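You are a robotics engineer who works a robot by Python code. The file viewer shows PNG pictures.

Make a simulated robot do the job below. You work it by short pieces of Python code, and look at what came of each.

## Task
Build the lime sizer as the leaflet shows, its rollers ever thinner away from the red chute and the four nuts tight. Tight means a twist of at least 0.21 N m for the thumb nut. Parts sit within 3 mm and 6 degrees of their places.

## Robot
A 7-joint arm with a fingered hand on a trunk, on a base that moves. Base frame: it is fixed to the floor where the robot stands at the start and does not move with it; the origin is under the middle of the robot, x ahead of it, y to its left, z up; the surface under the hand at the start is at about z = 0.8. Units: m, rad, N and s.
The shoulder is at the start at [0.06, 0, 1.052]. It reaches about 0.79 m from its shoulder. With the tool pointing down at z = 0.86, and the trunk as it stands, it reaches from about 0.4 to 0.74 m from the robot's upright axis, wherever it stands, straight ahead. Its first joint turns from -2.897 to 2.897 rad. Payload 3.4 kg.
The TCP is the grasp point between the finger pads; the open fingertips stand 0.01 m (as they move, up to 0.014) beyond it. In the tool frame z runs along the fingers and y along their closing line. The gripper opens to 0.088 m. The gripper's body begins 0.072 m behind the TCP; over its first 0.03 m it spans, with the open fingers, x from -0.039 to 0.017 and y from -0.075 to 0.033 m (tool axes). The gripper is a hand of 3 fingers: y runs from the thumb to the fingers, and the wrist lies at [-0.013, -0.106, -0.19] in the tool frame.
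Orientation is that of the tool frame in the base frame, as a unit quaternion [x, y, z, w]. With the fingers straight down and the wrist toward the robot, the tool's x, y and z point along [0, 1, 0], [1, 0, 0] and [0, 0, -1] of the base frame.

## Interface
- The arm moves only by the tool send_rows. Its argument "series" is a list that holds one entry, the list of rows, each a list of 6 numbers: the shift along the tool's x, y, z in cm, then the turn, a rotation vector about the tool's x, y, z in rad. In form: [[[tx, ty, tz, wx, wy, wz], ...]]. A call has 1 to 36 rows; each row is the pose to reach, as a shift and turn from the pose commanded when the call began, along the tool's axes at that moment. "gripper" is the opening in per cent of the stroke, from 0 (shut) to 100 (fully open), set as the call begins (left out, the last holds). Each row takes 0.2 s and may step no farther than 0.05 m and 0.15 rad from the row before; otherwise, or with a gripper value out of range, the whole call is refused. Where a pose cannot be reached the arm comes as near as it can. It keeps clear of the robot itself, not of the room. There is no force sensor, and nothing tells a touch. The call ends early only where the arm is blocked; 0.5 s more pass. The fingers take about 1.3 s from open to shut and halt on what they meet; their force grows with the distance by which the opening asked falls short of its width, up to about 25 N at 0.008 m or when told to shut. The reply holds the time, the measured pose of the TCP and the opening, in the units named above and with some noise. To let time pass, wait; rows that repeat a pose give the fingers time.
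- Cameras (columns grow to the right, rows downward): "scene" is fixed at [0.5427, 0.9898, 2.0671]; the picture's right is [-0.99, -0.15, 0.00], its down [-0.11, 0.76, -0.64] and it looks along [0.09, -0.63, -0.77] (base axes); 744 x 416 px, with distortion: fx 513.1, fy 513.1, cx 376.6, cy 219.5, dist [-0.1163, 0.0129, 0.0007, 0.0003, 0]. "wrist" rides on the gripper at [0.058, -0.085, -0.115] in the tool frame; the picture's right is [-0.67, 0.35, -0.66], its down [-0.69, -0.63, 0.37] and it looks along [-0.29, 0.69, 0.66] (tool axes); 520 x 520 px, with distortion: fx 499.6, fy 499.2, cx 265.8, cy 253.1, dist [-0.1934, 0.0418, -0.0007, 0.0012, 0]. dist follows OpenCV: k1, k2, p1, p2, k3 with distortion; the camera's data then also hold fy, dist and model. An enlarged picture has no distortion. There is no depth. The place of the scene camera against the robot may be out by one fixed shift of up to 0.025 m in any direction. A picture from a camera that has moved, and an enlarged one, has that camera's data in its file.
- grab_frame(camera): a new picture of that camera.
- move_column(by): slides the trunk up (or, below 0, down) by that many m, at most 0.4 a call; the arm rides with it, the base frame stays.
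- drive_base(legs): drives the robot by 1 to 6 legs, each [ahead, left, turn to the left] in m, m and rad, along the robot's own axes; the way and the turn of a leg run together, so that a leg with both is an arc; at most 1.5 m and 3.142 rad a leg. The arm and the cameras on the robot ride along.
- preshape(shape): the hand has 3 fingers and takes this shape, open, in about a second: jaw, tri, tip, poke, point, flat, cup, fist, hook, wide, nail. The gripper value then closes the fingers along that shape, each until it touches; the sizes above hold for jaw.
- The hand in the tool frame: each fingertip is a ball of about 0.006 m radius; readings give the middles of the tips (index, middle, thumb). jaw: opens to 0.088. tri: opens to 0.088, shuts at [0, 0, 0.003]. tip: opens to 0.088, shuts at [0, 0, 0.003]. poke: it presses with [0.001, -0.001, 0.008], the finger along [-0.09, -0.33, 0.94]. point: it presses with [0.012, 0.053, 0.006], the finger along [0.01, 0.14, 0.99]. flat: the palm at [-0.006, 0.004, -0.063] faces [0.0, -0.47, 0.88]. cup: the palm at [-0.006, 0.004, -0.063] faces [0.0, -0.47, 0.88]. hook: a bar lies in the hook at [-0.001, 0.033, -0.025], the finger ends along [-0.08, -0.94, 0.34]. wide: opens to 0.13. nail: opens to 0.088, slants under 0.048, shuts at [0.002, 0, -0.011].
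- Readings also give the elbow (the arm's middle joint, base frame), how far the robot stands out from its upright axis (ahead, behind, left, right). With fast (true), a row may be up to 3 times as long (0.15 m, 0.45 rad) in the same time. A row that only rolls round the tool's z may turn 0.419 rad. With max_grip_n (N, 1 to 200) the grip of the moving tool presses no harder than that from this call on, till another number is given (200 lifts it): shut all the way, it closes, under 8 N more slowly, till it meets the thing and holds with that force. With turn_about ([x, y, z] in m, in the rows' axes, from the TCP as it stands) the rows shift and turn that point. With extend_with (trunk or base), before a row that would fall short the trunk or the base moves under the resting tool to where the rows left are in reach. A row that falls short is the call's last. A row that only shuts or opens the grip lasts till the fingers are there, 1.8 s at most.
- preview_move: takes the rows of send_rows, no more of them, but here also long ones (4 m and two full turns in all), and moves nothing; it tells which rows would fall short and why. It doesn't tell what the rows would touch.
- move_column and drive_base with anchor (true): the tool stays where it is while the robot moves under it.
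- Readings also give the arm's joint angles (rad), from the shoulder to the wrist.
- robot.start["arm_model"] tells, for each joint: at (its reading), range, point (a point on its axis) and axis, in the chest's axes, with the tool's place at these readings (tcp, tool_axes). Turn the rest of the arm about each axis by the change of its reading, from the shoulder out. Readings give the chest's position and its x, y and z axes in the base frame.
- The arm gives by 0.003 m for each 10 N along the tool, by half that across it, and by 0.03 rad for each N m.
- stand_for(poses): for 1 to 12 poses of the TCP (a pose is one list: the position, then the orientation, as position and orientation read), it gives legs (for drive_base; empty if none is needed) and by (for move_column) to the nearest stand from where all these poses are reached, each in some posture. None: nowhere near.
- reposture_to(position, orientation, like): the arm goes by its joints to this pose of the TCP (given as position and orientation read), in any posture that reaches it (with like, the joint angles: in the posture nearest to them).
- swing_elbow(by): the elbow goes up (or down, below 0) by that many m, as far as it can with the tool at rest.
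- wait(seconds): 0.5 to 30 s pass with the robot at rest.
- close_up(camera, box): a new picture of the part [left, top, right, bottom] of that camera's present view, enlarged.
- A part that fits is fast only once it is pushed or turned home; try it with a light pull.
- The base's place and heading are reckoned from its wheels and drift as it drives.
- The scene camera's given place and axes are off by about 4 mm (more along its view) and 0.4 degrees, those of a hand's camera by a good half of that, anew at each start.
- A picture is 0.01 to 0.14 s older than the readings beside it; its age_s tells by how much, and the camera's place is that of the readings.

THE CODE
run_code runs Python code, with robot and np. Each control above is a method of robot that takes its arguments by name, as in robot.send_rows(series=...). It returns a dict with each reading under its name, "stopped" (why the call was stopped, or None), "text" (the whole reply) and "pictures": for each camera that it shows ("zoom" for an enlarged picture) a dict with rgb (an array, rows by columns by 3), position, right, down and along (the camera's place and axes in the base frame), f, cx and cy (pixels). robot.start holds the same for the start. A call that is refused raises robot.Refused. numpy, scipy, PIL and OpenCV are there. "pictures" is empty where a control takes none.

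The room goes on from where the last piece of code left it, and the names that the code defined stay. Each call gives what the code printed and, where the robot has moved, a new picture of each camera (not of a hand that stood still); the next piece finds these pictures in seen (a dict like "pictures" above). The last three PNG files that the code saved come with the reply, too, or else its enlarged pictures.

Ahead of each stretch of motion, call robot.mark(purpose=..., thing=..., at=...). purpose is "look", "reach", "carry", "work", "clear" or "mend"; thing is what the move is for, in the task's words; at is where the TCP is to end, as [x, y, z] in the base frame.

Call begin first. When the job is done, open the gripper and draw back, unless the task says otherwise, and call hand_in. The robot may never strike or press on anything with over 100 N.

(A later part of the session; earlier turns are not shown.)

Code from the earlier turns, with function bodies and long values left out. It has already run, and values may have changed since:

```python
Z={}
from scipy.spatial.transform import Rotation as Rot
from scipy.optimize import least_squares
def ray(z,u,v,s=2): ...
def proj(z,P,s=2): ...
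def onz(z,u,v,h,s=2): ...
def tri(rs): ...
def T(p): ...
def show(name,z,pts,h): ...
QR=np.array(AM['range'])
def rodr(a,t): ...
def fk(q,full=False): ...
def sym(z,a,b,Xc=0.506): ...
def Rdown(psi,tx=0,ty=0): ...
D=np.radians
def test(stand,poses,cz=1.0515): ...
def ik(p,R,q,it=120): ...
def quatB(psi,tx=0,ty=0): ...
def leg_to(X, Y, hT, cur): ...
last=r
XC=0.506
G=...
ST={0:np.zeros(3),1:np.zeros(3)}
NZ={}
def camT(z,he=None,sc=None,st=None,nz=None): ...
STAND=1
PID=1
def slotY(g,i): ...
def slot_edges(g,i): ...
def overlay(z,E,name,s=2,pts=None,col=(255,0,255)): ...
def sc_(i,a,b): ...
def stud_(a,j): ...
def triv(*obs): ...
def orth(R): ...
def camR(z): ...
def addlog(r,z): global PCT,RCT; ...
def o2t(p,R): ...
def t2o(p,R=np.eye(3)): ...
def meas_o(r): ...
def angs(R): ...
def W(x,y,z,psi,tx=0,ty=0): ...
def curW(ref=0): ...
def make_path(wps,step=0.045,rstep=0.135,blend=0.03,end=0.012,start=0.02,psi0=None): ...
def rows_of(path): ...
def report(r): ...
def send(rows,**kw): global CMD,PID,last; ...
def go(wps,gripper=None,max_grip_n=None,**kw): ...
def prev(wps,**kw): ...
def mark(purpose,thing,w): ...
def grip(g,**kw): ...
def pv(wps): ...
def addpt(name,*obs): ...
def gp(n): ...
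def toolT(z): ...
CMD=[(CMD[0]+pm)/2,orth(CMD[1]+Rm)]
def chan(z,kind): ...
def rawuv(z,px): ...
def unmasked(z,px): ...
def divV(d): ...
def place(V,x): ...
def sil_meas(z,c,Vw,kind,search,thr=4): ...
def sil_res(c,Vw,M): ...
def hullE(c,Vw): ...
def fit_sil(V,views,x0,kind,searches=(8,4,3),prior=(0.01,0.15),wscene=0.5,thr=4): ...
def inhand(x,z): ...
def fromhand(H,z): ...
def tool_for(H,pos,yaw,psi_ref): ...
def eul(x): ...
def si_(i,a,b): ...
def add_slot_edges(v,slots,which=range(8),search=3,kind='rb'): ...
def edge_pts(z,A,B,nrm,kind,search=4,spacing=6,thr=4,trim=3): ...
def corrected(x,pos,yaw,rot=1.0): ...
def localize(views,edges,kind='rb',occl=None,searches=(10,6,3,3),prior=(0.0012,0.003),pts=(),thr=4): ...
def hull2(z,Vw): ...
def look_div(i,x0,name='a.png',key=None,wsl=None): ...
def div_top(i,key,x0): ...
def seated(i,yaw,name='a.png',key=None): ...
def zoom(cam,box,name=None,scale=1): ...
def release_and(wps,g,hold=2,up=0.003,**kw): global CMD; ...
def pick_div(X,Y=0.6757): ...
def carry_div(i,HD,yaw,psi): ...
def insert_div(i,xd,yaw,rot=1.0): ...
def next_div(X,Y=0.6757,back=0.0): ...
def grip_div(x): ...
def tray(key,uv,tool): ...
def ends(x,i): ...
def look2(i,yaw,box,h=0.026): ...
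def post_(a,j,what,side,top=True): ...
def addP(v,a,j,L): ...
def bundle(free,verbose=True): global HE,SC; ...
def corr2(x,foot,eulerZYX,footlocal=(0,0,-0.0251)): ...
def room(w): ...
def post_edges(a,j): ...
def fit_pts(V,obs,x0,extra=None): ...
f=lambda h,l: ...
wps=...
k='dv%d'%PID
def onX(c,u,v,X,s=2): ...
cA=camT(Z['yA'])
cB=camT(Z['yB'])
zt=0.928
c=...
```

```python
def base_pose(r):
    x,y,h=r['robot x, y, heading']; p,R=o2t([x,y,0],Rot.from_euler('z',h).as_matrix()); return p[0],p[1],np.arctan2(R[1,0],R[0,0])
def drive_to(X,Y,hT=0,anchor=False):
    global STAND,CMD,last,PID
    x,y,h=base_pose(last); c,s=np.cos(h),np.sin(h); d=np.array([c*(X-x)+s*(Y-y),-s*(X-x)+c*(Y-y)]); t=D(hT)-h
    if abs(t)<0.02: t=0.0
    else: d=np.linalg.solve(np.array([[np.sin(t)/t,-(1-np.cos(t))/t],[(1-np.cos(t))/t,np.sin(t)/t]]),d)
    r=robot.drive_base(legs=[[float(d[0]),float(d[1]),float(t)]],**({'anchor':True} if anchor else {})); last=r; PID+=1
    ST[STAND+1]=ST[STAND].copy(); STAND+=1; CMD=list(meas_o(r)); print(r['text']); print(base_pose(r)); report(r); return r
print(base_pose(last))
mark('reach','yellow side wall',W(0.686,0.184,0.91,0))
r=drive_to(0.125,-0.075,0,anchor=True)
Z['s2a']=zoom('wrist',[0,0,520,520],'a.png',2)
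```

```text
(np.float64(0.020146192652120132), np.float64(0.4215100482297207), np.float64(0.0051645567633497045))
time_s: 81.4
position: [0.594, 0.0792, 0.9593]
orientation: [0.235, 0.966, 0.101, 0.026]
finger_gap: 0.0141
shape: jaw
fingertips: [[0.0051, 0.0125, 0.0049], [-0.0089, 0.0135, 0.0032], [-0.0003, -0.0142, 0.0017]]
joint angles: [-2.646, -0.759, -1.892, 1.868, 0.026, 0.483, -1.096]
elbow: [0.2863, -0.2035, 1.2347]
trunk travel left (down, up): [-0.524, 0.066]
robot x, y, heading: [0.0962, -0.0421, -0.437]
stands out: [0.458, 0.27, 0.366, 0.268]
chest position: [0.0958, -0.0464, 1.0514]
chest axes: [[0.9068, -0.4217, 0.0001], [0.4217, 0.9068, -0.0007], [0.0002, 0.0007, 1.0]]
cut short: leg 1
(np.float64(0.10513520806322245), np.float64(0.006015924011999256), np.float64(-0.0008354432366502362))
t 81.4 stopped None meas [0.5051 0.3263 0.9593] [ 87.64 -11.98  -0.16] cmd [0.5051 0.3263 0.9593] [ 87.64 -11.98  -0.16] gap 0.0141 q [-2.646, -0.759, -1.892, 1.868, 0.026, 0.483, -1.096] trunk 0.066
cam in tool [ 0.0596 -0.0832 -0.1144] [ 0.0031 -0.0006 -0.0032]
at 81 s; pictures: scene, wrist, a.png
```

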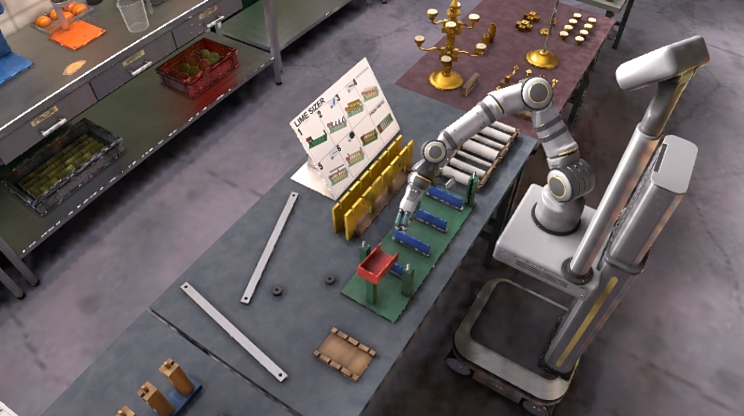

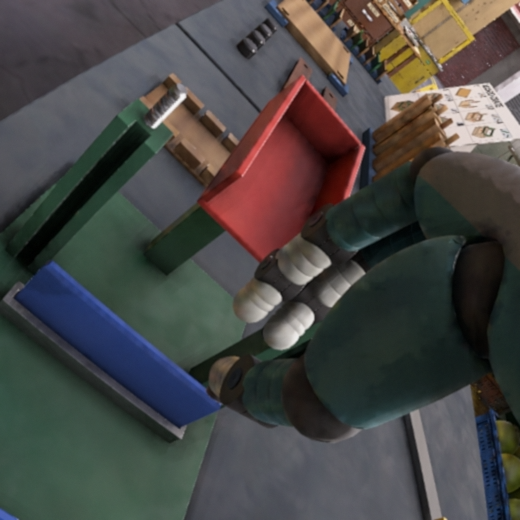

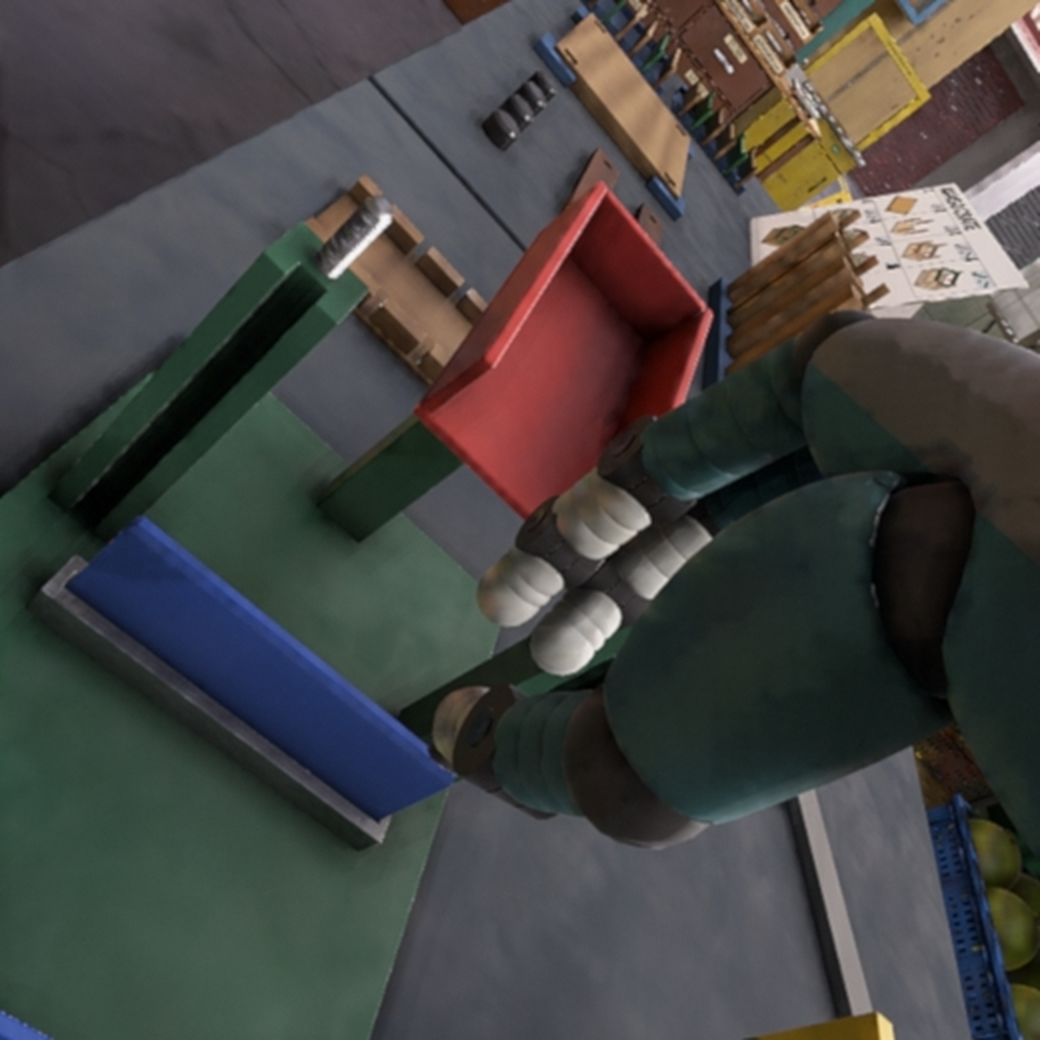

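```python
def relocalize(obs,prior=(0.02,0.03)):
    """obs: (view, P, uv); fits the stand's offset, with the pose noise of each picture"""
    pids=sorted({Z[v]['pid'] for v,_,_ in obs}); s0=ST[STAND].copy()
    def f(y):
        C={v:camT(Z[v],st=y[:3],nz=y[3+6*pids.index(Z[v]['pid']):][:6]) for v,_,_ in obs}
        return np.concatenate([(proj(C[v],P)[0]-uv)/1.5 for v,P,uv in obs]+[(y[:3]-s0)/[prior[0],prior[0],prior[1]],y[3:]/np.tile(np.r_[[0.001]*3,[0.002]*3],len(pids))])
    s=least_squares(f,np.r_[s0,np.zeros(6*len(pids))],x_scale=1e-3,loss='soft_l1'); ST[STAND]=s.x[:3]
    for j,p in enumerate(pids): NZ[p]=s.x[3+6*j:9+6*j]
    print('stand',s0,'->',s.x[:3],'nz',s.x[3:],'res',np.round(s.fun[:2*len(obs)]*1.5,1))
k='s2a'
OBS2=[(k,sc_(1,-1,1)(G),(78,556)),(k,sc_(1,-1,-1)(G),(41,589)),(k,sc_(1,1,-1)(G),(381,842)),(k,gp('chb'),(416,411)),(k,gp('cht'),(489,364)),(k,stud_(-1,1)(G),(377,208)),(k,post_(-1,1,'face',-1,1)(G),(263,253)),(k,post_(-1,1,'back',-1,1)(G),(304,222)),(k,post_(-1,1,'back',1,1)(G),(369,291))]
relocalize(OBS2); print(base_pose(last)); report(last)
seq=[W(0.53,0.30,1.03,70,-5),W(0.66,0.20,1.02,10),W(0.686,0.184,0.96,0),W(0.686,0.184,0.91,0),W(0.686,0.184,1.06,0),W(0.576,0.244,1.06,0),W(0.576,0.244,0.91,0),W(0.6,0.22,1.0,0),W(0.731,0.184,1.0,0),W(0.731,0.184,0.91,0),W(0.731,0.184,1.08,0),W(0.436,0.244,1.08,0),W(0.436,0.244,0.91,0)]
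pv(seq)
```

```text
stand [-0.0026  0.0097  0.0122] -> [-0.0027  0.0091  0.0129] nz [-0.     -0.      0.0016 -0.0003  0.0004  0.    ] res [-1.9 -0.3  1.3  1.  -0.3  0.3 -2.6 -0.3  0.5 -0.2  5.8 -1.1  1.3  0.4 -1.   1.1 -0.2 -1.4]
(np.float64(0.10519589538946662), np.float64(0.005129384912203772), np.float64(-0.00010315393071300285))
t 81.4 stopped None meas [0.5049 0.3257 0.9593] [ 87.69 -11.98  -0.16] cmd [0.5049 0.3257 0.9593] [ 87.69 -11.98  -0.16] gap 0.0141 q [-2.646, -0.759, -1.892, 1.868, 0.026, 0.483, -1.096] trunk 0.066
would fall short: row 11 (row 11: joint 1 at its end (1 is at the shoulder); short by 0.02 m and 0.0 rad; another posture of the arm reaches the last pose; with extend_with the robot looks for a place from which the rows are in reach)
fingertips at the last pose, as now bent (base frame): [[0.51, 0.034, 0.907], [0.504, 0.021, 0.908], [0.484, 0.041, 0.909]]
at 81 s; pictures: scene, wrist
```

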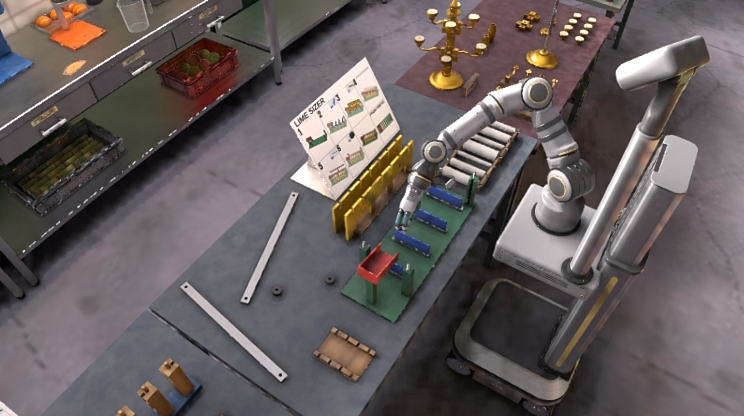

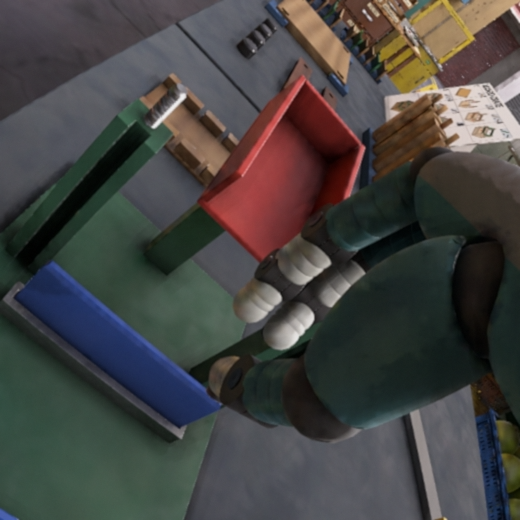

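```python
def ik(p,R,q,it=120,w3=0.0):
    q=q.copy()
    for k in range(it):
        pp,RR,pts,ax=fk(q,True)
        e=np.r_[p-pp,Rot.from_matrix(R@RR.T).as_rotvec()*0.3]
        J=np.r_[np.cross(ax,pp-pts).T,ax.T*0.3]
        Jp=J.T@np.linalg.inv(J@J.T+1e-5*np.eye(6)); dq=Jp@e
        m=(q-QR.mean(1))/(np.ptp(QR,axis=1)/2); m[3]=0
        g=np.zeros(7); g[2]=-(q[2]-w3)*0.3
        if k<it-10: dq+=(np.eye(7)-Jp@J)@(-0.3*m**9+g)
        n=np.abs(dq).max()
        if n>0.2: dq*=0.2/n
        q=np.clip(q+dq,QR[:,0],QR[:,1])
    return q,np.linalg.norm(e),pts
def chestT():
    return o2t(last['chest position'],orth(np.array(last['chest axes']).T))
def ikW(w,q,w3=0.0):
    pc,Rc=chestT(); return ik(Rc.T@(w[:3]-pc),Rc.T@Rdown(*w[3:]),np.array(q,float),w3=w3)
qn=np.array(last['joint angles'])
wA=W(0.53,0.30,1.06,70,-8); wB=W(0.67,0.19,1.06,0)
qa,e,_=ikW(wA,qn,w3=-1.9); print(qa,e)
for w3 in (0,0.4,-0.4):
    qb,e,_=ikW(wB,[-0.3,0.6,0,1.4,0,0.5,0],w3); print(qb,e)
    pc,Rc=chestT()
    for t in np.linspace(0,1,7):
        p,R=fk(qa+(qb-qa)*t); print('   ',Rc@p+pc,(Rc@R)[:,2])
```

```text
[-2.468  -0.4206 -1.7563  1.7855  0.0717  0.6154 -0.7141] 1.1844023017488614e-16
[-0.4173  0.3569 -0.      1.4312 -0.3548  0.7816  0.5988] 1.412800923518821e-16
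    [0.53 0.3  1.06] [ 0.0476  0.1308 -0.9903]
    [0.5539 0.272  1.1315] [ 0.1664  0.1231 -0.9783]
    [0.567  0.2551 1.1711] [ 0.2413  0.0637 -0.9683]
    [0.5831 0.2472 1.1768] [ 0.2547 -0.0135 -0.9669]
    [0.6081 0.2386 1.1527] [ 0.2055 -0.0716 -0.976 ]
    [0.6391 0.2205 1.1092] [ 0.1095 -0.0758 -0.9911]
    [0.67 0.19 1.06] [-0. -0. -1.]
[-0.11    0.3796  0.4     1.4312 -0.5652  0.8243  0.7184] 9.362790223981917e-17
    [0.53 0.3  1.06] [ 0.0476  0.1308 -0.9903]
    [0.5507 0.2722 1.1381] [ 0.189   0.109  -0.9759]
    [0.561  0.2579 1.1762] [ 0.2734  0.0219 -0.9617]
    [0.5775 0.253  1.174 ] [ 0.2788 -0.0797 -0.957 ]
    [0.6048 0.2445 1.1413] [ 0.2108 -0.1437 -0.9669]
    [0.6374 0.2239 1.0962] [ 0.0997 -0.1256 -0.9871]
    [0.67 0.19 1.06] [ 0.  0. -1.]
[-0.7246  0.3795 -0.4     1.4312 -0.1314  0.7585  0.4649] 1.5946511647135991e-16
    [0.53 0.3  1.06] [ 0.0476  0.1308 -0.9903]
    [0.5561 0.2723 1.1244] [ 0.1462  0.1296 -0.9807]
    [0.5717 0.2538 1.163 ] [ 0.2101  0.0886 -0.9737]
    [0.5881 0.2437 1.1729] [ 0.2258  0.0301 -0.9737]
    [0.6113 0.2346 1.1551] [ 0.1894 -0.0209 -0.9817]
    [0.6404 0.2182 1.1148] [ 0.1079 -0.0385 -0.9934]
    [0.67 0.19 1.06] [ 0.  0. -1.]
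at 81 s; pictures: none, as the robot has not moved
```

```python
def reposture(w,like):
    global CMD,last,PID
    p,R=t2o(w[:3],Rdown(*w[3:]))
    r=robot.reposture_to(position=[float(x) for x in p],orientation=[float(x) for x in Rot.from_matrix(R).as_quat()],like=[float(x) for x in like])
    last=r; PID+=1; CMD=[p,R]; report(r); return r
wB=W(0.686,0.184,0.99,0); qb,e,_=ikW(wB,[-0.3,0.6,0,1.4,0,0.5,0],-0.3); print(qb,e); pc,Rc=chestT(); low=[]
for t in np.linspace(0,1,11):
    p,R=fk(qn+(qb-qn)*t); print('   ',Rc@p+pc); low.append((Rc@p+pc)[2])
if min(low[1:])>0.98:
    mark('reach','yellow side wall',W(0.686,0.184,0.91,0)); r=reposture(wB,qb); print(r['text'])
    Z['wl']=zoom('wrist',[0,0,520,520],'a.png',2)
```

```text
[-0.6189  0.4776 -0.3     1.5086 -0.1795  0.5766  0.5157] 2.9814708808154245e-16
    [0.5058 0.3261 0.96  ]
    [0.5488 0.2977 1.0327]
    [0.5738 0.2701 1.0954]
    [0.5864 0.2495 1.1434]
    [0.5933 0.2381 1.1736]
    [0.6009 0.2343 1.1841]
    [0.613  0.2339 1.1748]
    [0.6303 0.2317 1.1471]
    [0.6507 0.2235 1.1042]
    [0.6706 0.2073 1.0502]
    [0.686 0.184 0.99 ]
t 85.4 stopped None meas [0.6855 0.1848 0.9898] [ 0.12  0.16 -0.03] cmd [0.686 0.184 0.99 ] [0. 0. 0.] gap 0.0141 q [-0.606, 0.483, -0.288, 1.499, -0.176, 0.581, 0.506] trunk 0.066
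time_s: 85.4
position: [0.698, -0.1248, 0.9898]
orientation: [0.843, 0.538, -0.001, -0.001]
finger_gap: 0.0141
shape: jaw
fingertips: [[0.0051, 0.0125, 0.0049], [-0.0089, 0.0135, 0.0032], [-0.0003, -0.0142, 0.0017]]
joint angles: [-0.606, 0.483, -0.288, 1.499, -0.176, 0.581, 0.506]
elbow: [0.3015, -0.0551, 1.2644]
trunk travel left (down, up): [-0.524, 0.066]
robot x, y, heading: [0.0962, -0.0421, -0.437]
stands out: [0.626, 0.27, 0.264, 0.268]
chest position: [0.0959, -0.0462, 1.0516]
chest axes: [[0.9067, -0.4217, 0.0001], [0.4217, 0.9067, -0.0008], [0.0002, 0.0008, 1.0]]
cam in tool [ 0.0585 -0.0858 -0.1146] [ 0.0026 -0.0008 -0.0008]
at 85 s; pictures: scene, wrist, a.png
```

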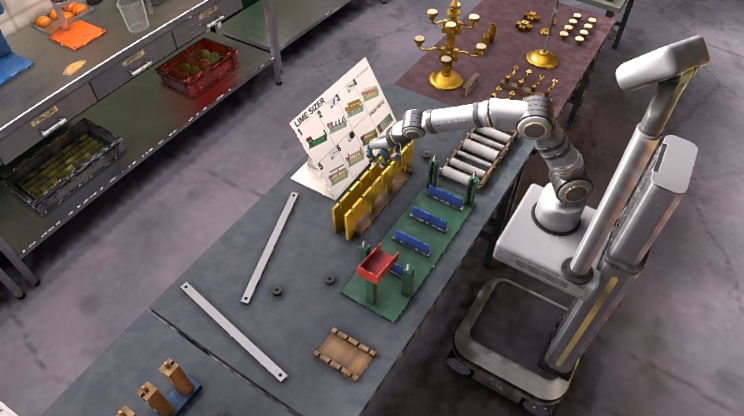

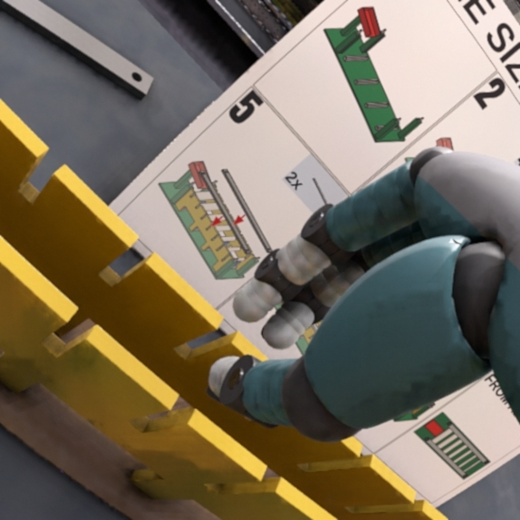

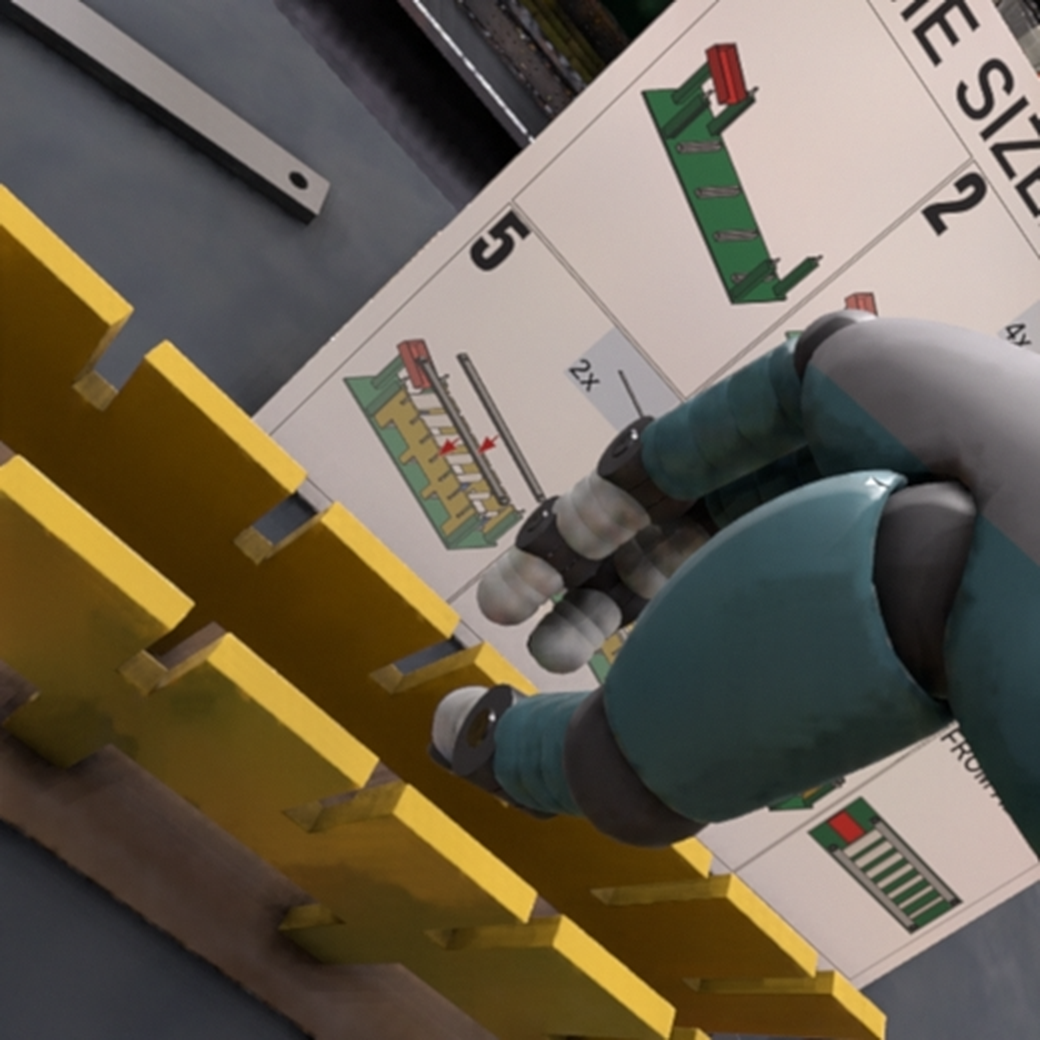

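```python
WL=dict(L=0.389,T=0.008,pitch=0.054,nw=0.0103,d1=0.028,dd=0.0053,H=0.121,hw=0.079,w1=0.148,w2=0.0625,w3=0.0405,w4=-0.0455,w5=-0.0675,w6=-0.153,ht=0.118)
# wall frame: origin at the middle of the top face, axes as the table's (x across, y toward the chute, z up)
def wn(k,sy,sx,floor=False): return lambda w: np.array([sx*w['T']/2,(4-k)*w['pitch']+sy*w['nw']/2,-(w['d1']+(k-1)*w['dd']) if floor else 0])
def we(sy,sx,bot=False): return lambda w: np.array([sx*w['T']/2,sy*w['L']/2,-w['ht'] if bot else 0])
def ww(j,sx,bot=False): return lambda w: np.array([sx*w['T']/2,w['w%d'%j],-w['H'] if bot else -w['hw']])
WP=[]
def wadd(v,n,L): WP.extend((v,n,f,uv) for f,uv in L)
wadd('wl',0,[(wn(2,1,-1),(176,621)),(wn(2,1,1),(194,603)),(wn(2,-1,1),(228,632)),(wn(2,1,-1,1),(119,669)),(wn(2,-1,-1,1),(145,694)),(wn(3,1,-1),(362,787)),(wn(3,1,1),(379,758)),(wn(3,-1,1),(408,784)),(wn(3,1,-1,1),(281,812)),(wn(3,-1,-1,1),(304,833)),(wn(4,1,-1),(526,923)),(wn(4,1,1),(535,890)),(wn(4,-1,1),(561,916)),(wn(4,1,-1,1),(426,932)),(wn(4,-1,-1,1),(444,949)),(wn(5,1,1),(675,1009)),(wn(1,-1,1),(19,454))])
wadd('wl',1,[(wn(1,1,1),(133,309)),(wn(1,-1,1),(166,339)),(wn(1,1,-1,1),(73,386)),(wn(1,-1,-1,1),(100,411)),(wn(2,1,-1),(293,493)),(wn(2,1,1),(306,473)),(wn(2,-1,1),(332,502)),(wn(2,1,-1,1),(235,540)),(wn(2,-1,-1,1),(256,564)),(wn(3,1,1),(460,618)),(wn(3,-1,1),(483,642)),(wn(5,-1,1),(731,874)),(wn(6,-1,1),(833,970)),(wn(5,1,-1,1),(591,890))])
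wadd('yA',0,[(we(1,-1),(531,432)),(we(1,1),(501,418)),(wn(1,1,-1),(605,349)),(wn(1,1,1),(578,335)),(wn(1,-1,-1),(633,319)),(wn(1,-1,1),(603,305)),(wn(2,1,-1),(747,189)),(wn(2,1,1),(721,175)),(wn(2,-1,-1),(773,158)),(wn(2,-1,1),(743,144)),(wn(3,1,-1),(882,34)),(wn(3,1,1),(858,20)),(we(1,-1,1),(555,769)),(ww(1,-1),(661,527)),(ww(2,-1),(873,279)),(ww(2,-1,1),(875,402)),(ww(3,-1),(926,215)),(ww(4,-1,1),(1122,112))])
wadd('yB',0,[(we(-1,-1),(863,123)),(we(-1,1),(837,109)),(wn(7,-1,-1),(803,187)),(wn(7,-1,1),(776,175)),(wn(7,1,-1),(782,212)),(wn(7,1,1),(756,199)),(wn(6,-1,-1),(686,318)),(wn(6,-1,1),(659,304)),(wn(5,-1,-1),(565,454)),(wn(5,-1,1),(538,441)),(wn(4,-1,-1),(440,597)),(wn(4,-1,1),(412,583)),(wn(4,1,-1),(418,624)),(ww(6,-1),(755,459)),(ww(6,-1,1),(750,578)),(ww(5,-1),(574,662)),(ww(4,-1),(523,728))])
wadd('yA',1,[(we(1,-1),(356,346)),(we(1,1),(326,332)),(wn(1,1,-1),(431,262)),(wn(1,1,1),(406,249)),(we(1,-1,1),(389,684))])
wadd('yB',1,[(we(-1,-1),(703,53)),(we(-1,1),(676,42)),(wn(7,-1,-1),(641,120)),(wn(7,-1,1),(614,107))])
wadd('v1',0,[(we(1,-1),(977,302)),(we(1,1),(989,291)),(ww(1,-1),(924,599))])
wk=list(WL); pid=Z['wl']['pid']
def f(y):
    w=dict(zip(wk,y[:len(wk)])); y=y[len(wk):]; C={v:camT(Z[v],nz=y[9:15]) if v=='wl' else camT(Z[v]) for v in ('wl','yA','yB','v1')}
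    P=[np.r_[y[0],y[1],y[2],0,0,y[3]],np.r_[y[4],y[5],y[2],0,0,y[6]]]
    return np.concatenate([(proj(C[v],place(fn(w)[None],P[n]))[0]-uv)/1.5 for v,n,fn,uv in WP]+[y[7:9],y[9:]/np.r_[[0.001]*3,[0.003]*3]])
s=least_squares(f,np.r_[[WL[k] for k in wk],0.686,0.1667,0.928,0,0.731,0.1667,0,0,0,np.zeros(6)],x_scale=1e-3,loss='soft_l1')
WL=dict(zip(wk,s.x)); y=s.x[len(wk):]; print({k:round(float(v),4) for k,v in WL.items()}); print(y); NZ[pid]=y[9:15]
print([(WP[i][0],WP[i][3],e.round(1)) for i,e in enumerate(s.fun[:2*len(WP)].reshape(-1,2)*1.5) if np.linalg.norm(e)>3.5])
XW=[np.r_[y[0],y[1],y[2],0,0,y[3]],np.r_[y[4],y[5],y[2],0,0,y[6]]]
print(toolT(Z['wl'])[0],np.degrees(angs(toolT(Z['wl'])[1])))
```

```text
{'L': 0.3892, 'T': 0.0074, 'pitch': 0.0539, 'nw': 0.0094, 'd1': 0.0296, 'dd': 0.0047, 'H': 0.1185, 'hw': 0.0761, 'w1': 0.1507, 'w2': 0.0648, 'w3': 0.0419, 'w4': -0.0425, 'w5': -0.0669, 'w6': -0.1505, 'ht': 0.1158}
[ 0.6859  0.1668  0.9279  0.0001  0.7308  0.1669 -0.0001 -0.     -0.      0.0004  0.0551  0.0012 -0.001  -0.0026  0.0032]
[('wl', (176, 621), array([-4.4,  7.2])), ('wl', (119, 669), array([-3.8, -0.4])), ('wl', (304, 833), array([ 4.9, -0.9])), ('wl', (535, 890), array([1.6, 3.4])), ('wl', (426, 932), array([-4.2, -1.9])), ('wl', (332, 502), array([ 3.8, -1.5])), ('wl', (235, 540), array([-4.2,  0.7])), ('yB', (574, 662), array([3.4, 1.9]))]
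[0.6858 0.2402 0.9906] [ 0.4542 -0.0475 -0.0417]
at 85 s; pictures: none, as the robot has not moved
```

```python
WP=[p for p in WP if p[0]!='wl']
wadd('wl',0,[(wn(3,1,1),(194,603)),(wn(3,-1,1),(228,632)),(wn(3,1,-1,1),(119,669)),(wn(3,-1,-1,1),(145,694)),(wn(4,1,-1),(362,787)),(wn(4,1,1),(379,758)),(wn(4,-1,1),(408,784)),(wn(4,1,-1,1),(281,812)),(wn(4,-1,-1,1),(304,833)),(wn(5,1,-1),(526,923)),(wn(5,1,1),(535,890)),(wn(5,-1,1),(561,916)),(wn(5,1,-1,1),(426,932)),(wn(5,-1,-1,1),(444,949)),(wn(6,1,1),(675,1009)),(wn(2,-1,1),(19,454))])
wadd('wl',1,[(wn(2,1,1),(133,309)),(wn(2,-1,1),(166,339)),(wn(2,1,-1,1),(73,386)),(wn(2,-1,-1,1),(100,411)),(wn(3,1,-1),(293,493)),(wn(3,1,1),(306,473)),(wn(3,-1,1),(332,502)),(wn(3,1,-1,1),(235,540)),(wn(3,-1,-1,1),(256,564)),(wn(4,1,1),(460,618)),(wn(4,-1,1),(483,642)),(wn(6,-1,1),(731,874)),(wn(7,-1,1),(833,970)),(wn(6,1,-1,1),(591,890))])
NZ.pop(pid)
s=least_squares(f,np.r_[[WL[k] for k in wk],0.686,0.1667,0.928,0,0.731,0.1667,0,0,0,np.zeros(6)],x_scale=1e-3,loss='soft_l1')
WL=dict(zip(wk,s.x)); y=s.x[len(wk):]; print({k:round(float(v),4) for k,v in WL.items()}); print(y); NZ[pid]=y[9:15]
print([(WP[i][0],WP[i][3],e.round(1)) for i,e in enumerate(s.fun[:2*len(WP)].reshape(-1,2)*1.5) if np.linalg.norm(e)>3.5])
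XW=[np.r_[y[0],y[1],y[2],0,0,y[3]],np.r_[y[4],y[5],y[2],0,0,y[6]]]
print(toolT(Z['wl'])[0],np.degrees(angs(toolT(Z['wl'])[1])))
def wall_outline(w):
    P=[(w['L']/2,-w['ht']),(w['L']/2,0)]
    for k in range(1,8):
        u=(4-k)*w['pitch']; d=w['d1']+(k-1)*w['dd']; P+=[(u+w['nw']/2,0),(u+w['nw']/2,-d),(u-w['nw']/2,-d),(u-w['nw']/2,0)]
    P+=[(-w['L']/2,0),(-w['L']/2,-w['ht']),(-w['L']/2+0.01,-w['ht']),(-w['L']/2+0.01,-w['H'])]
    for a,b in ((6,5),(4,3),(2,1)): P+=[(w['w%d'%a],-w['H']),(w['w%d'%a],-w['hw']),(w['w%d'%b],-w['hw']),(w['w%d'%b],-w['H'])]
    P+=[(w['L']/2-0.01,-w['H']),(w['L']/2-0.01,-w['ht'])]
    return np.array(P)
def wall_V(w):
    P=wall_outline(w); return np.r_[np.c_[np.full(len(P),-w['T']/2),P],np.c_[np.full(len(P),w['T']/2),P]]
def wall_E(x):
    V=place(wall_V(WL),x); n=len(V)//2
    return [(V[i+o],V[(i+1)%n+o]) for o in (0,n) for i in range(n)]
P=wall_outline(WL); Q=np.roll(P,-1,0); cr=P[:,0]*Q[:,1]-Q[:,0]*P[:,1]; print('centroid',((P+Q)*cr[:,None]).sum(0)/(3*cr.sum()))
overlay(Z['wl'],wall_E(XW[0]),'a.png')
```

```text
{'L': 0.3892, 'T': 0.0074, 'pitch': 0.0539, 'nw': 0.0094, 'd1': 0.0248, 'dd': 0.0047, 'H': 0.1185, 'hw': 0.0761, 'w1': 0.1507, 'w2': 0.0649, 'w3': 0.0419, 'w4': -0.0424, 'w5': -0.0669, 'w6': -0.1505, 'ht': 0.1158}
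[ 0.6859  0.1668  0.9279  0.0001  0.7308  0.1669 -0.0002 -0.      0.     -0.0001  0.0012  0.0012 -0.0012 -0.0015  0.0027]
[('yB', (574, 662), array([3.4, 1.9])), ('wl', (119, 669), array([-4. , -0.2])), ('wl', (304, 833), array([ 4.9, -0.8])), ('wl', (535, 890), array([1.5, 3.4])), ('wl', (426, 932), array([-4.2, -1.8])), ('wl', (332, 502), array([ 3.8, -1.5])), ('wl', (235, 540), array([-4.2,  0.6]))]
[0.686  0.1863 0.9906] [ 0.4236  0.0119 -0.052 ]
centroid [ 0.0019 -0.0497]
at 85 s; pictures: a.png
```

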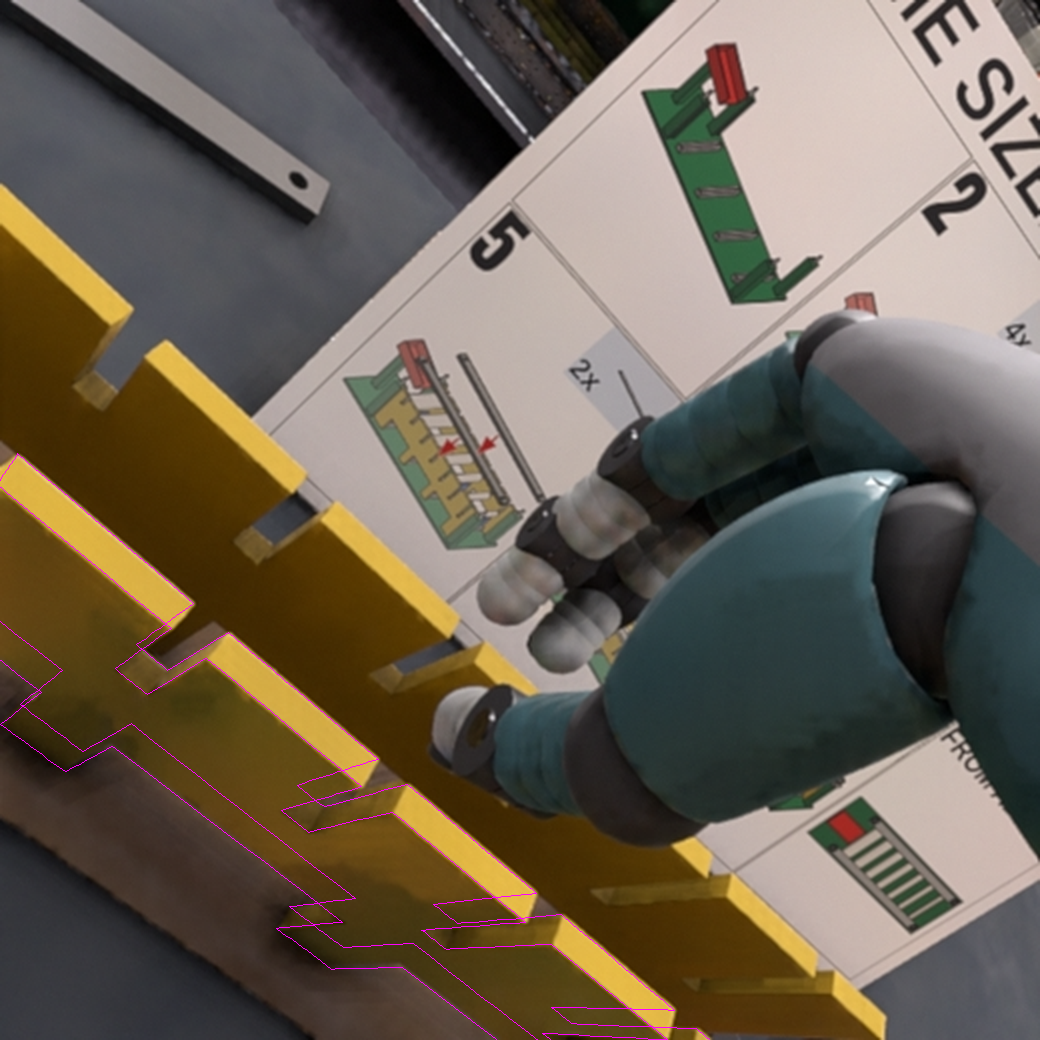

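```python
tg=W(0.6863,0.182,0.9095,0); mark('reach','yellow side wall',tg)
r=go([tg],gripper=21,end=0.008)
r=grip(0,max_grip_n=20); print(r['fingertips'])
Z['wg']=zoom('wrist',[0,110,410,520],'a.png',2)
overlay(Z['wg'],wall_E(XW[0]),'a.png')
```

```text
5 rows
t 86.9 stopped None meas [0.6867 0.182  0.9082] [ 0.12  0.16 -0.03] cmd [0.6863 0.182  0.9095] [-0.  0.  0.] gap 0.0177 q [-0.618, 0.613, -0.309, 1.588, -0.19, 0.372, 0.571] trunk 0.066
t 88.1 stopped None meas [0.6867 0.182  0.908 ] [ 0.12  0.16 -0.03] cmd [0.6863 0.182  0.9095] [-0.  0.  0.] gap 0.0033 q [-0.618, 0.611, -0.309, 1.59, -0.19, 0.372, 0.571] trunk 0.066
[[0.0028, 0.0051, 0.0031], [-0.0103, 0.0063, 0.003], [-0.0007, -0.0098, 0.0016]]
cam in tool [ 0.0592 -0.0851 -0.1144] [ 0.0018  0.     -0.0016]
at 88 s; pictures: scene, wrist, a.png
```

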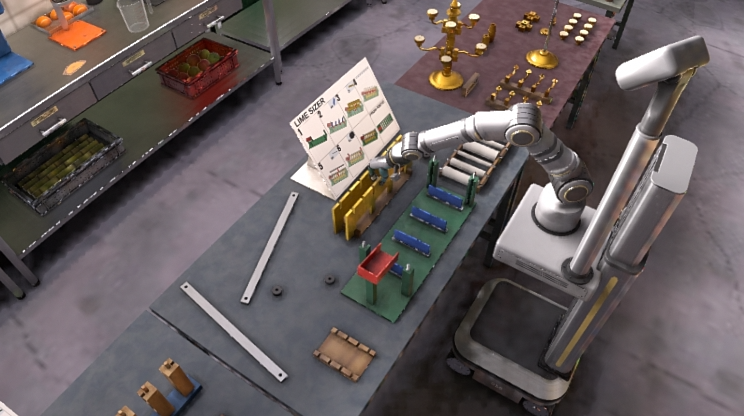

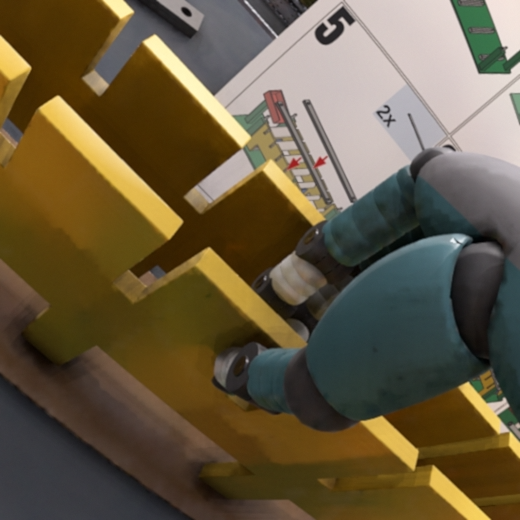

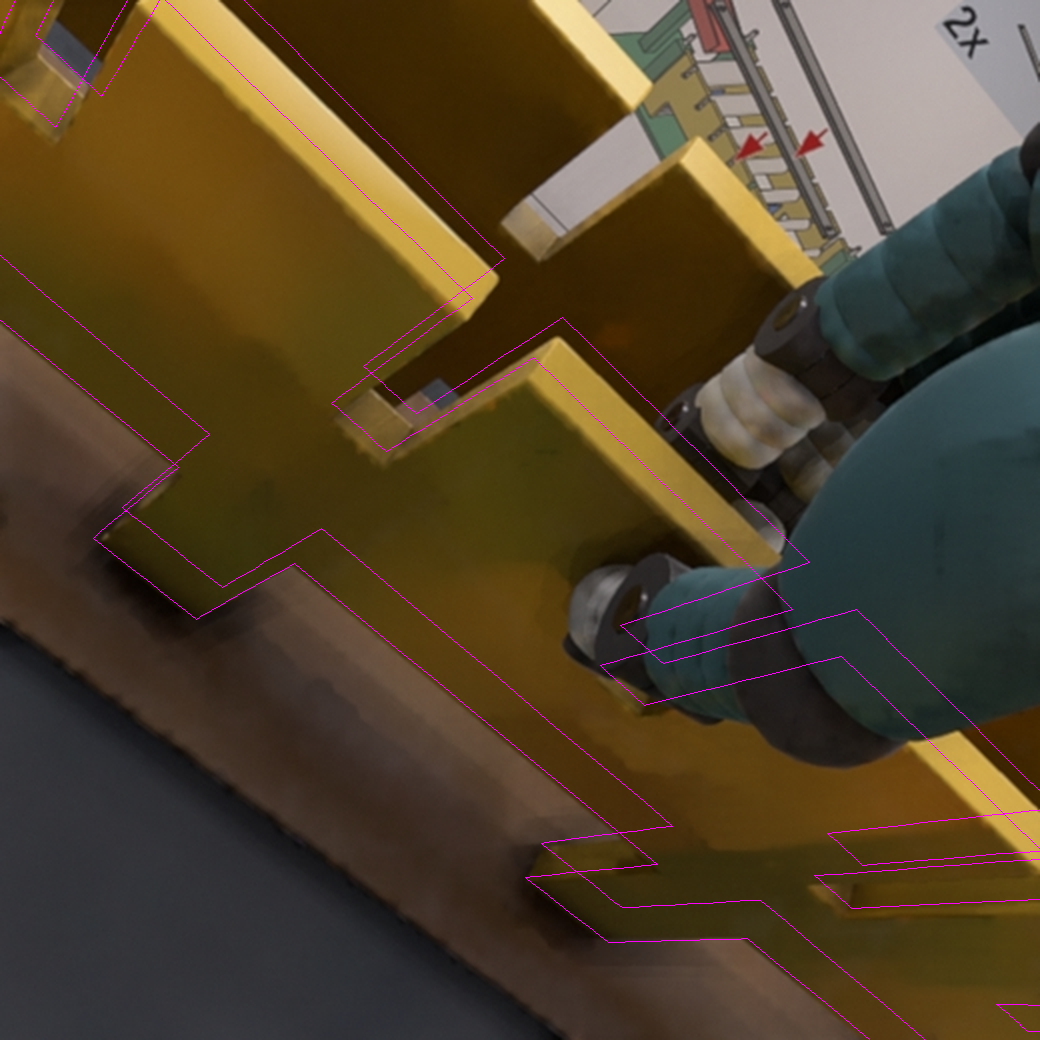

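```python
mark('carry','yellow side wall',W(0.576,0.242,0.914,0))
c=curW(0); r=go([c+[0,0,0.05,0,0,0],W(0.635,0.235,1.055,0)],start=0.008,end=0.012,step=0.035,blend=0.025); print(r['fingertips'])
Z['wh']=zoom('wrist',[0,0,520,520],'a.png',2); Z['whs']=zoom('scene',[325,120,465,250],'b.png',2)
```

```text
8 rows
t 90.3 stopped None meas [0.6355 0.2353 1.0559] [ 0.12  0.16 -0.03] cmd [0.635 0.235 1.055] [-0.  0.  0.] gap 0.001 q [-0.799, 0.342, -0.323, 1.484, -0.283, 0.782, 0.67] trunk 0.066
[[0.0047, 0.0047, 0.0043], [-0.0101, 0.0057, 0.0043], [-0.0003, -0.0092, 0.0019]]
cam in tool [ 0.0596 -0.0866 -0.1144] [0.0025 0.0013 0.001 ]
at 90 s; pictures: scene, wrist, a.png, b.png
```

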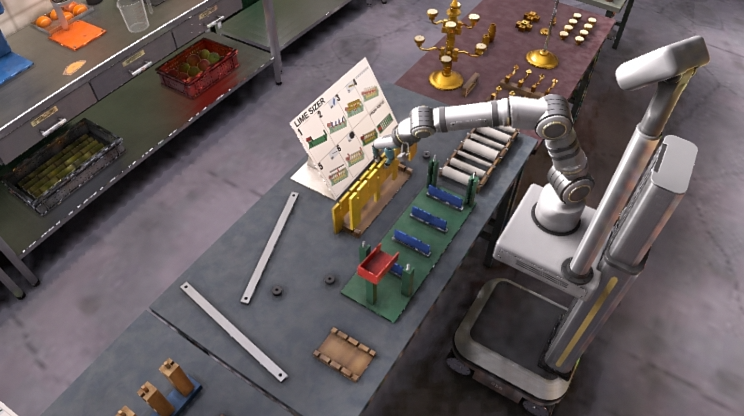

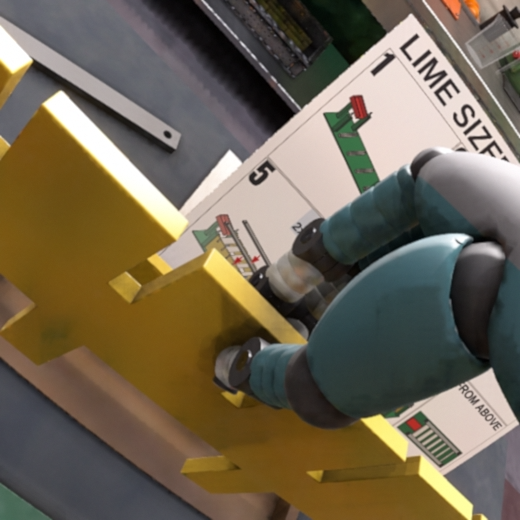

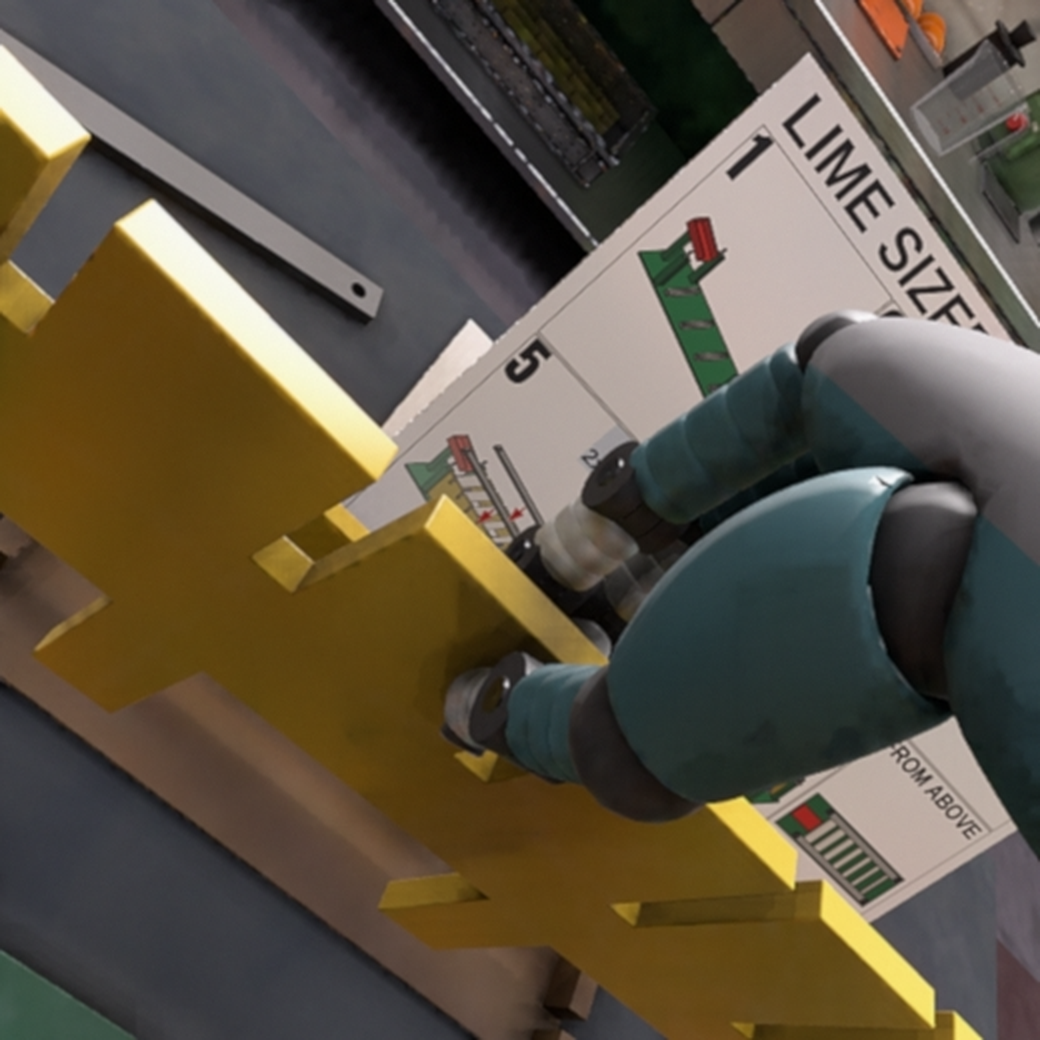

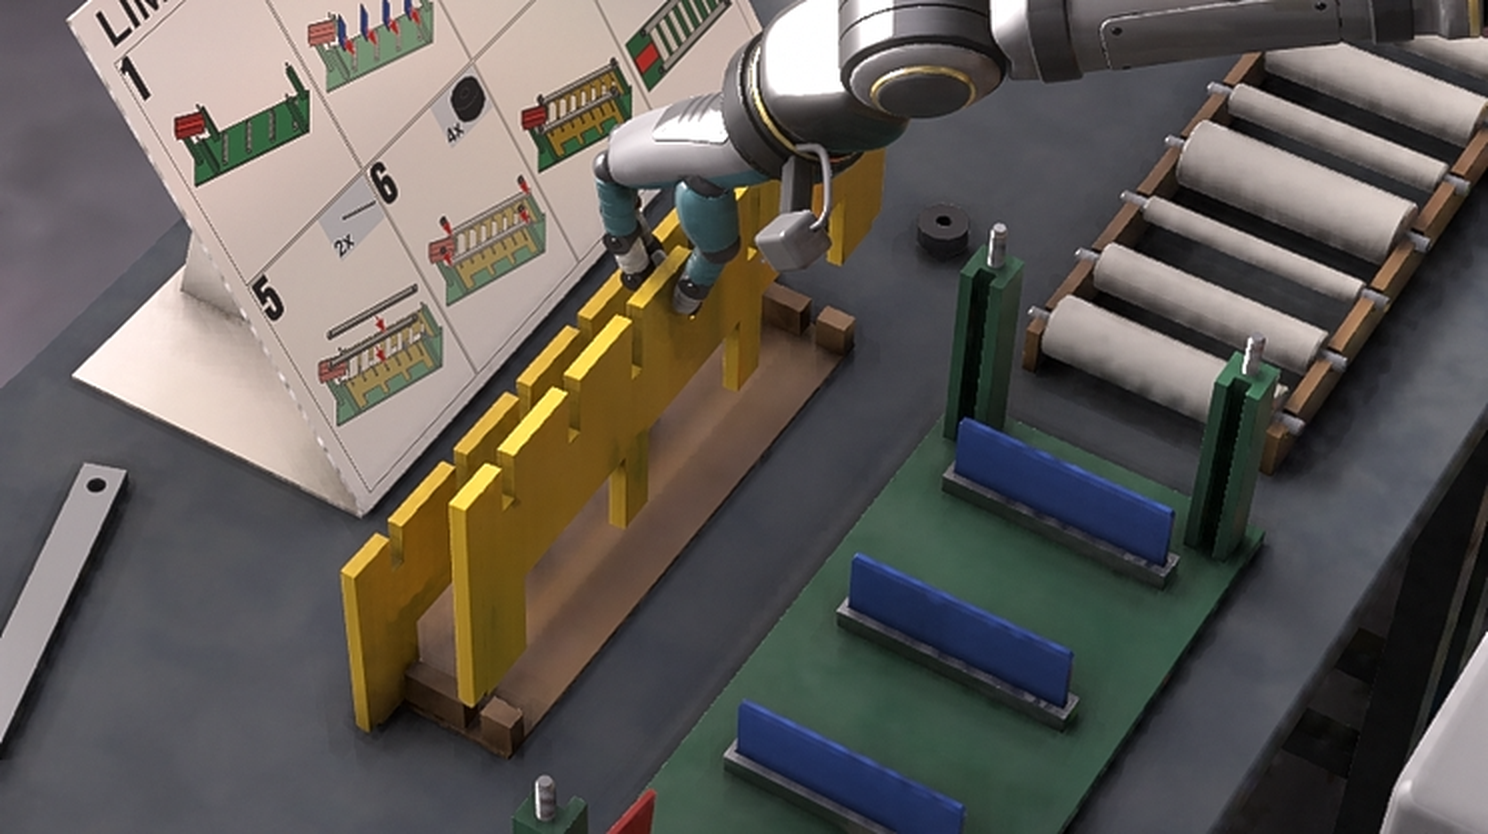

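```python
WL['nf']=0.0085
def wn(k,sy,sx,floor=False): return lambda w: np.array([sx*w['T']/2,(4-k)*w['pitch']+sy*(w['nf'] if floor else w['nw'])/2,-(w['d1']+(k-1)*w['dd']) if floor else 0])
WP2=[('wh',f_,uv) for f_,uv in [(wn(2,1,-1),(49,158)),(wn(2,1,1),(91,137)),(wn(2,-1,-1),(118,222)),(wn(2,-1,1),(152,198)),(wn(2,-1,-1,1),(25,334)),(wn(3,1,-1),(377,479)),(wn(3,1,1),(398,448)),(wn(3,-1,-1),(427,526)),(wn(3,-1,1),(443,494)),(wn(3,1,-1,1),(252,557)),(wn(3,-1,-1,1),(293,593)),(wn(4,1,-1,1),(454,755)),(wn(4,-1,-1,1),(486,783)),(wn(5,1,-1),(794,889)),(wn(5,1,1),(797,850)),(wn(5,-1,-1),(820,918)),(wn(5,-1,1),(824,881)),(wn(5,1,-1,1),(612,905)),(wn(5,-1,-1,1),(635,926)),(wn(6,1,1),(934,990)),(wn(6,1,-1,1),(733,1023)),(ww(2,-1,1),(35,651)),(ww(3,-1,1),(111,712)),(ww(3,-1),(201,672)),(ww(2,-1),(111,601)),(ww(4,-1,1),(379,908)),(ww(5,-1,1),(436,950)),(ww(5,-1),(549,946)),(ww(4,-1),(489,898))]]
WP2+=[('whs',f_,uv) for f_,uv in [(we(1,-1),(467,509)),(we(1,1),(449,499)),(we(1,-1,1),(474,707)),(ww(2,-1,1),(626,528)),(ww(4,-1,1),(740,391)),(ww(6,-1,1),(842,265)),(wn(3,-1,1),(627,301)),(wn(3,1,-1),(631,322))]]
wk=list(WL); pid=Z['wh']['pid']
def f(y):
    w=dict(zip(wk,y[:len(wk)])); y=y[len(wk):]; C={v:camT(Z[v],nz=y[6:12]) if v=='wh' else camT(Z[v]) for v in ('wh','whs','yA','yB','v1')}
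    return np.concatenate([(proj(C[v],place(fn(w)[None],y[:6]))[0]-uv)/1.5 for v,fn,uv in WP2]+[(proj(C[v],place(fn(w)[None],XW[n]))[0]-uv)/2 for v,n,fn,uv in WP if v!='wl']+[y[6:]/np.r_[[0.001]*3,[0.002]*3]])
s=least_squares(f,np.r_[[WL[k] for k in wk],0.635,0.22,1.073,0,0,0,np.zeros(6)],x_scale=1e-3,loss='soft_l1')
WL=dict(zip(wk,s.x)); y=s.x[len(wk):]; NZ[pid]=y[6:]; xw=y[:6]; print({k:round(float(v),4) for k,v in WL.items()}); print(y,eul(xw))
print([(WP2[i][0],WP2[i][2],e.round(1)) for i,e in enumerate(s.fun[:2*len(WP2)].reshape(-1,2)*1.5) if np.linalg.norm(e)>3])
HW=inhand(xw,Z['wh']); print(HW[0])
overlay(Z['wh'],wall_E(xw),'a.png'); overlay(Z['whs'],wall_E(xw),'b.png')
```

```text
{'L': 0.3891, 'T': 0.0074, 'pitch': 0.0539, 'nw': 0.0096, 'd1': 0.0249, 'dd': 0.0048, 'H': 0.1184, 'hw': 0.0761, 'w1': 0.1507, 'w2': 0.0649, 'w3': 0.0432, 'w4': -0.043, 'w5': -0.0654, 'w6': -0.1505, 'ht': 0.1161, 'nf': 0.0088}
[ 0.6348  0.2189  1.0725  0.0709  0.0357  0.0479  0.0005  0.0004  0.0001 -0.0004  0.0008  0.0004] [2.82 1.95 4.11]
[('wh', (35, 651), array([-3.4,  2.3])), ('whs', (449, 499), array([0.9, 3.6]))]
[-0.0181 -0.0012 -0.0169]
at 90 s; pictures: a.png, b.png
```

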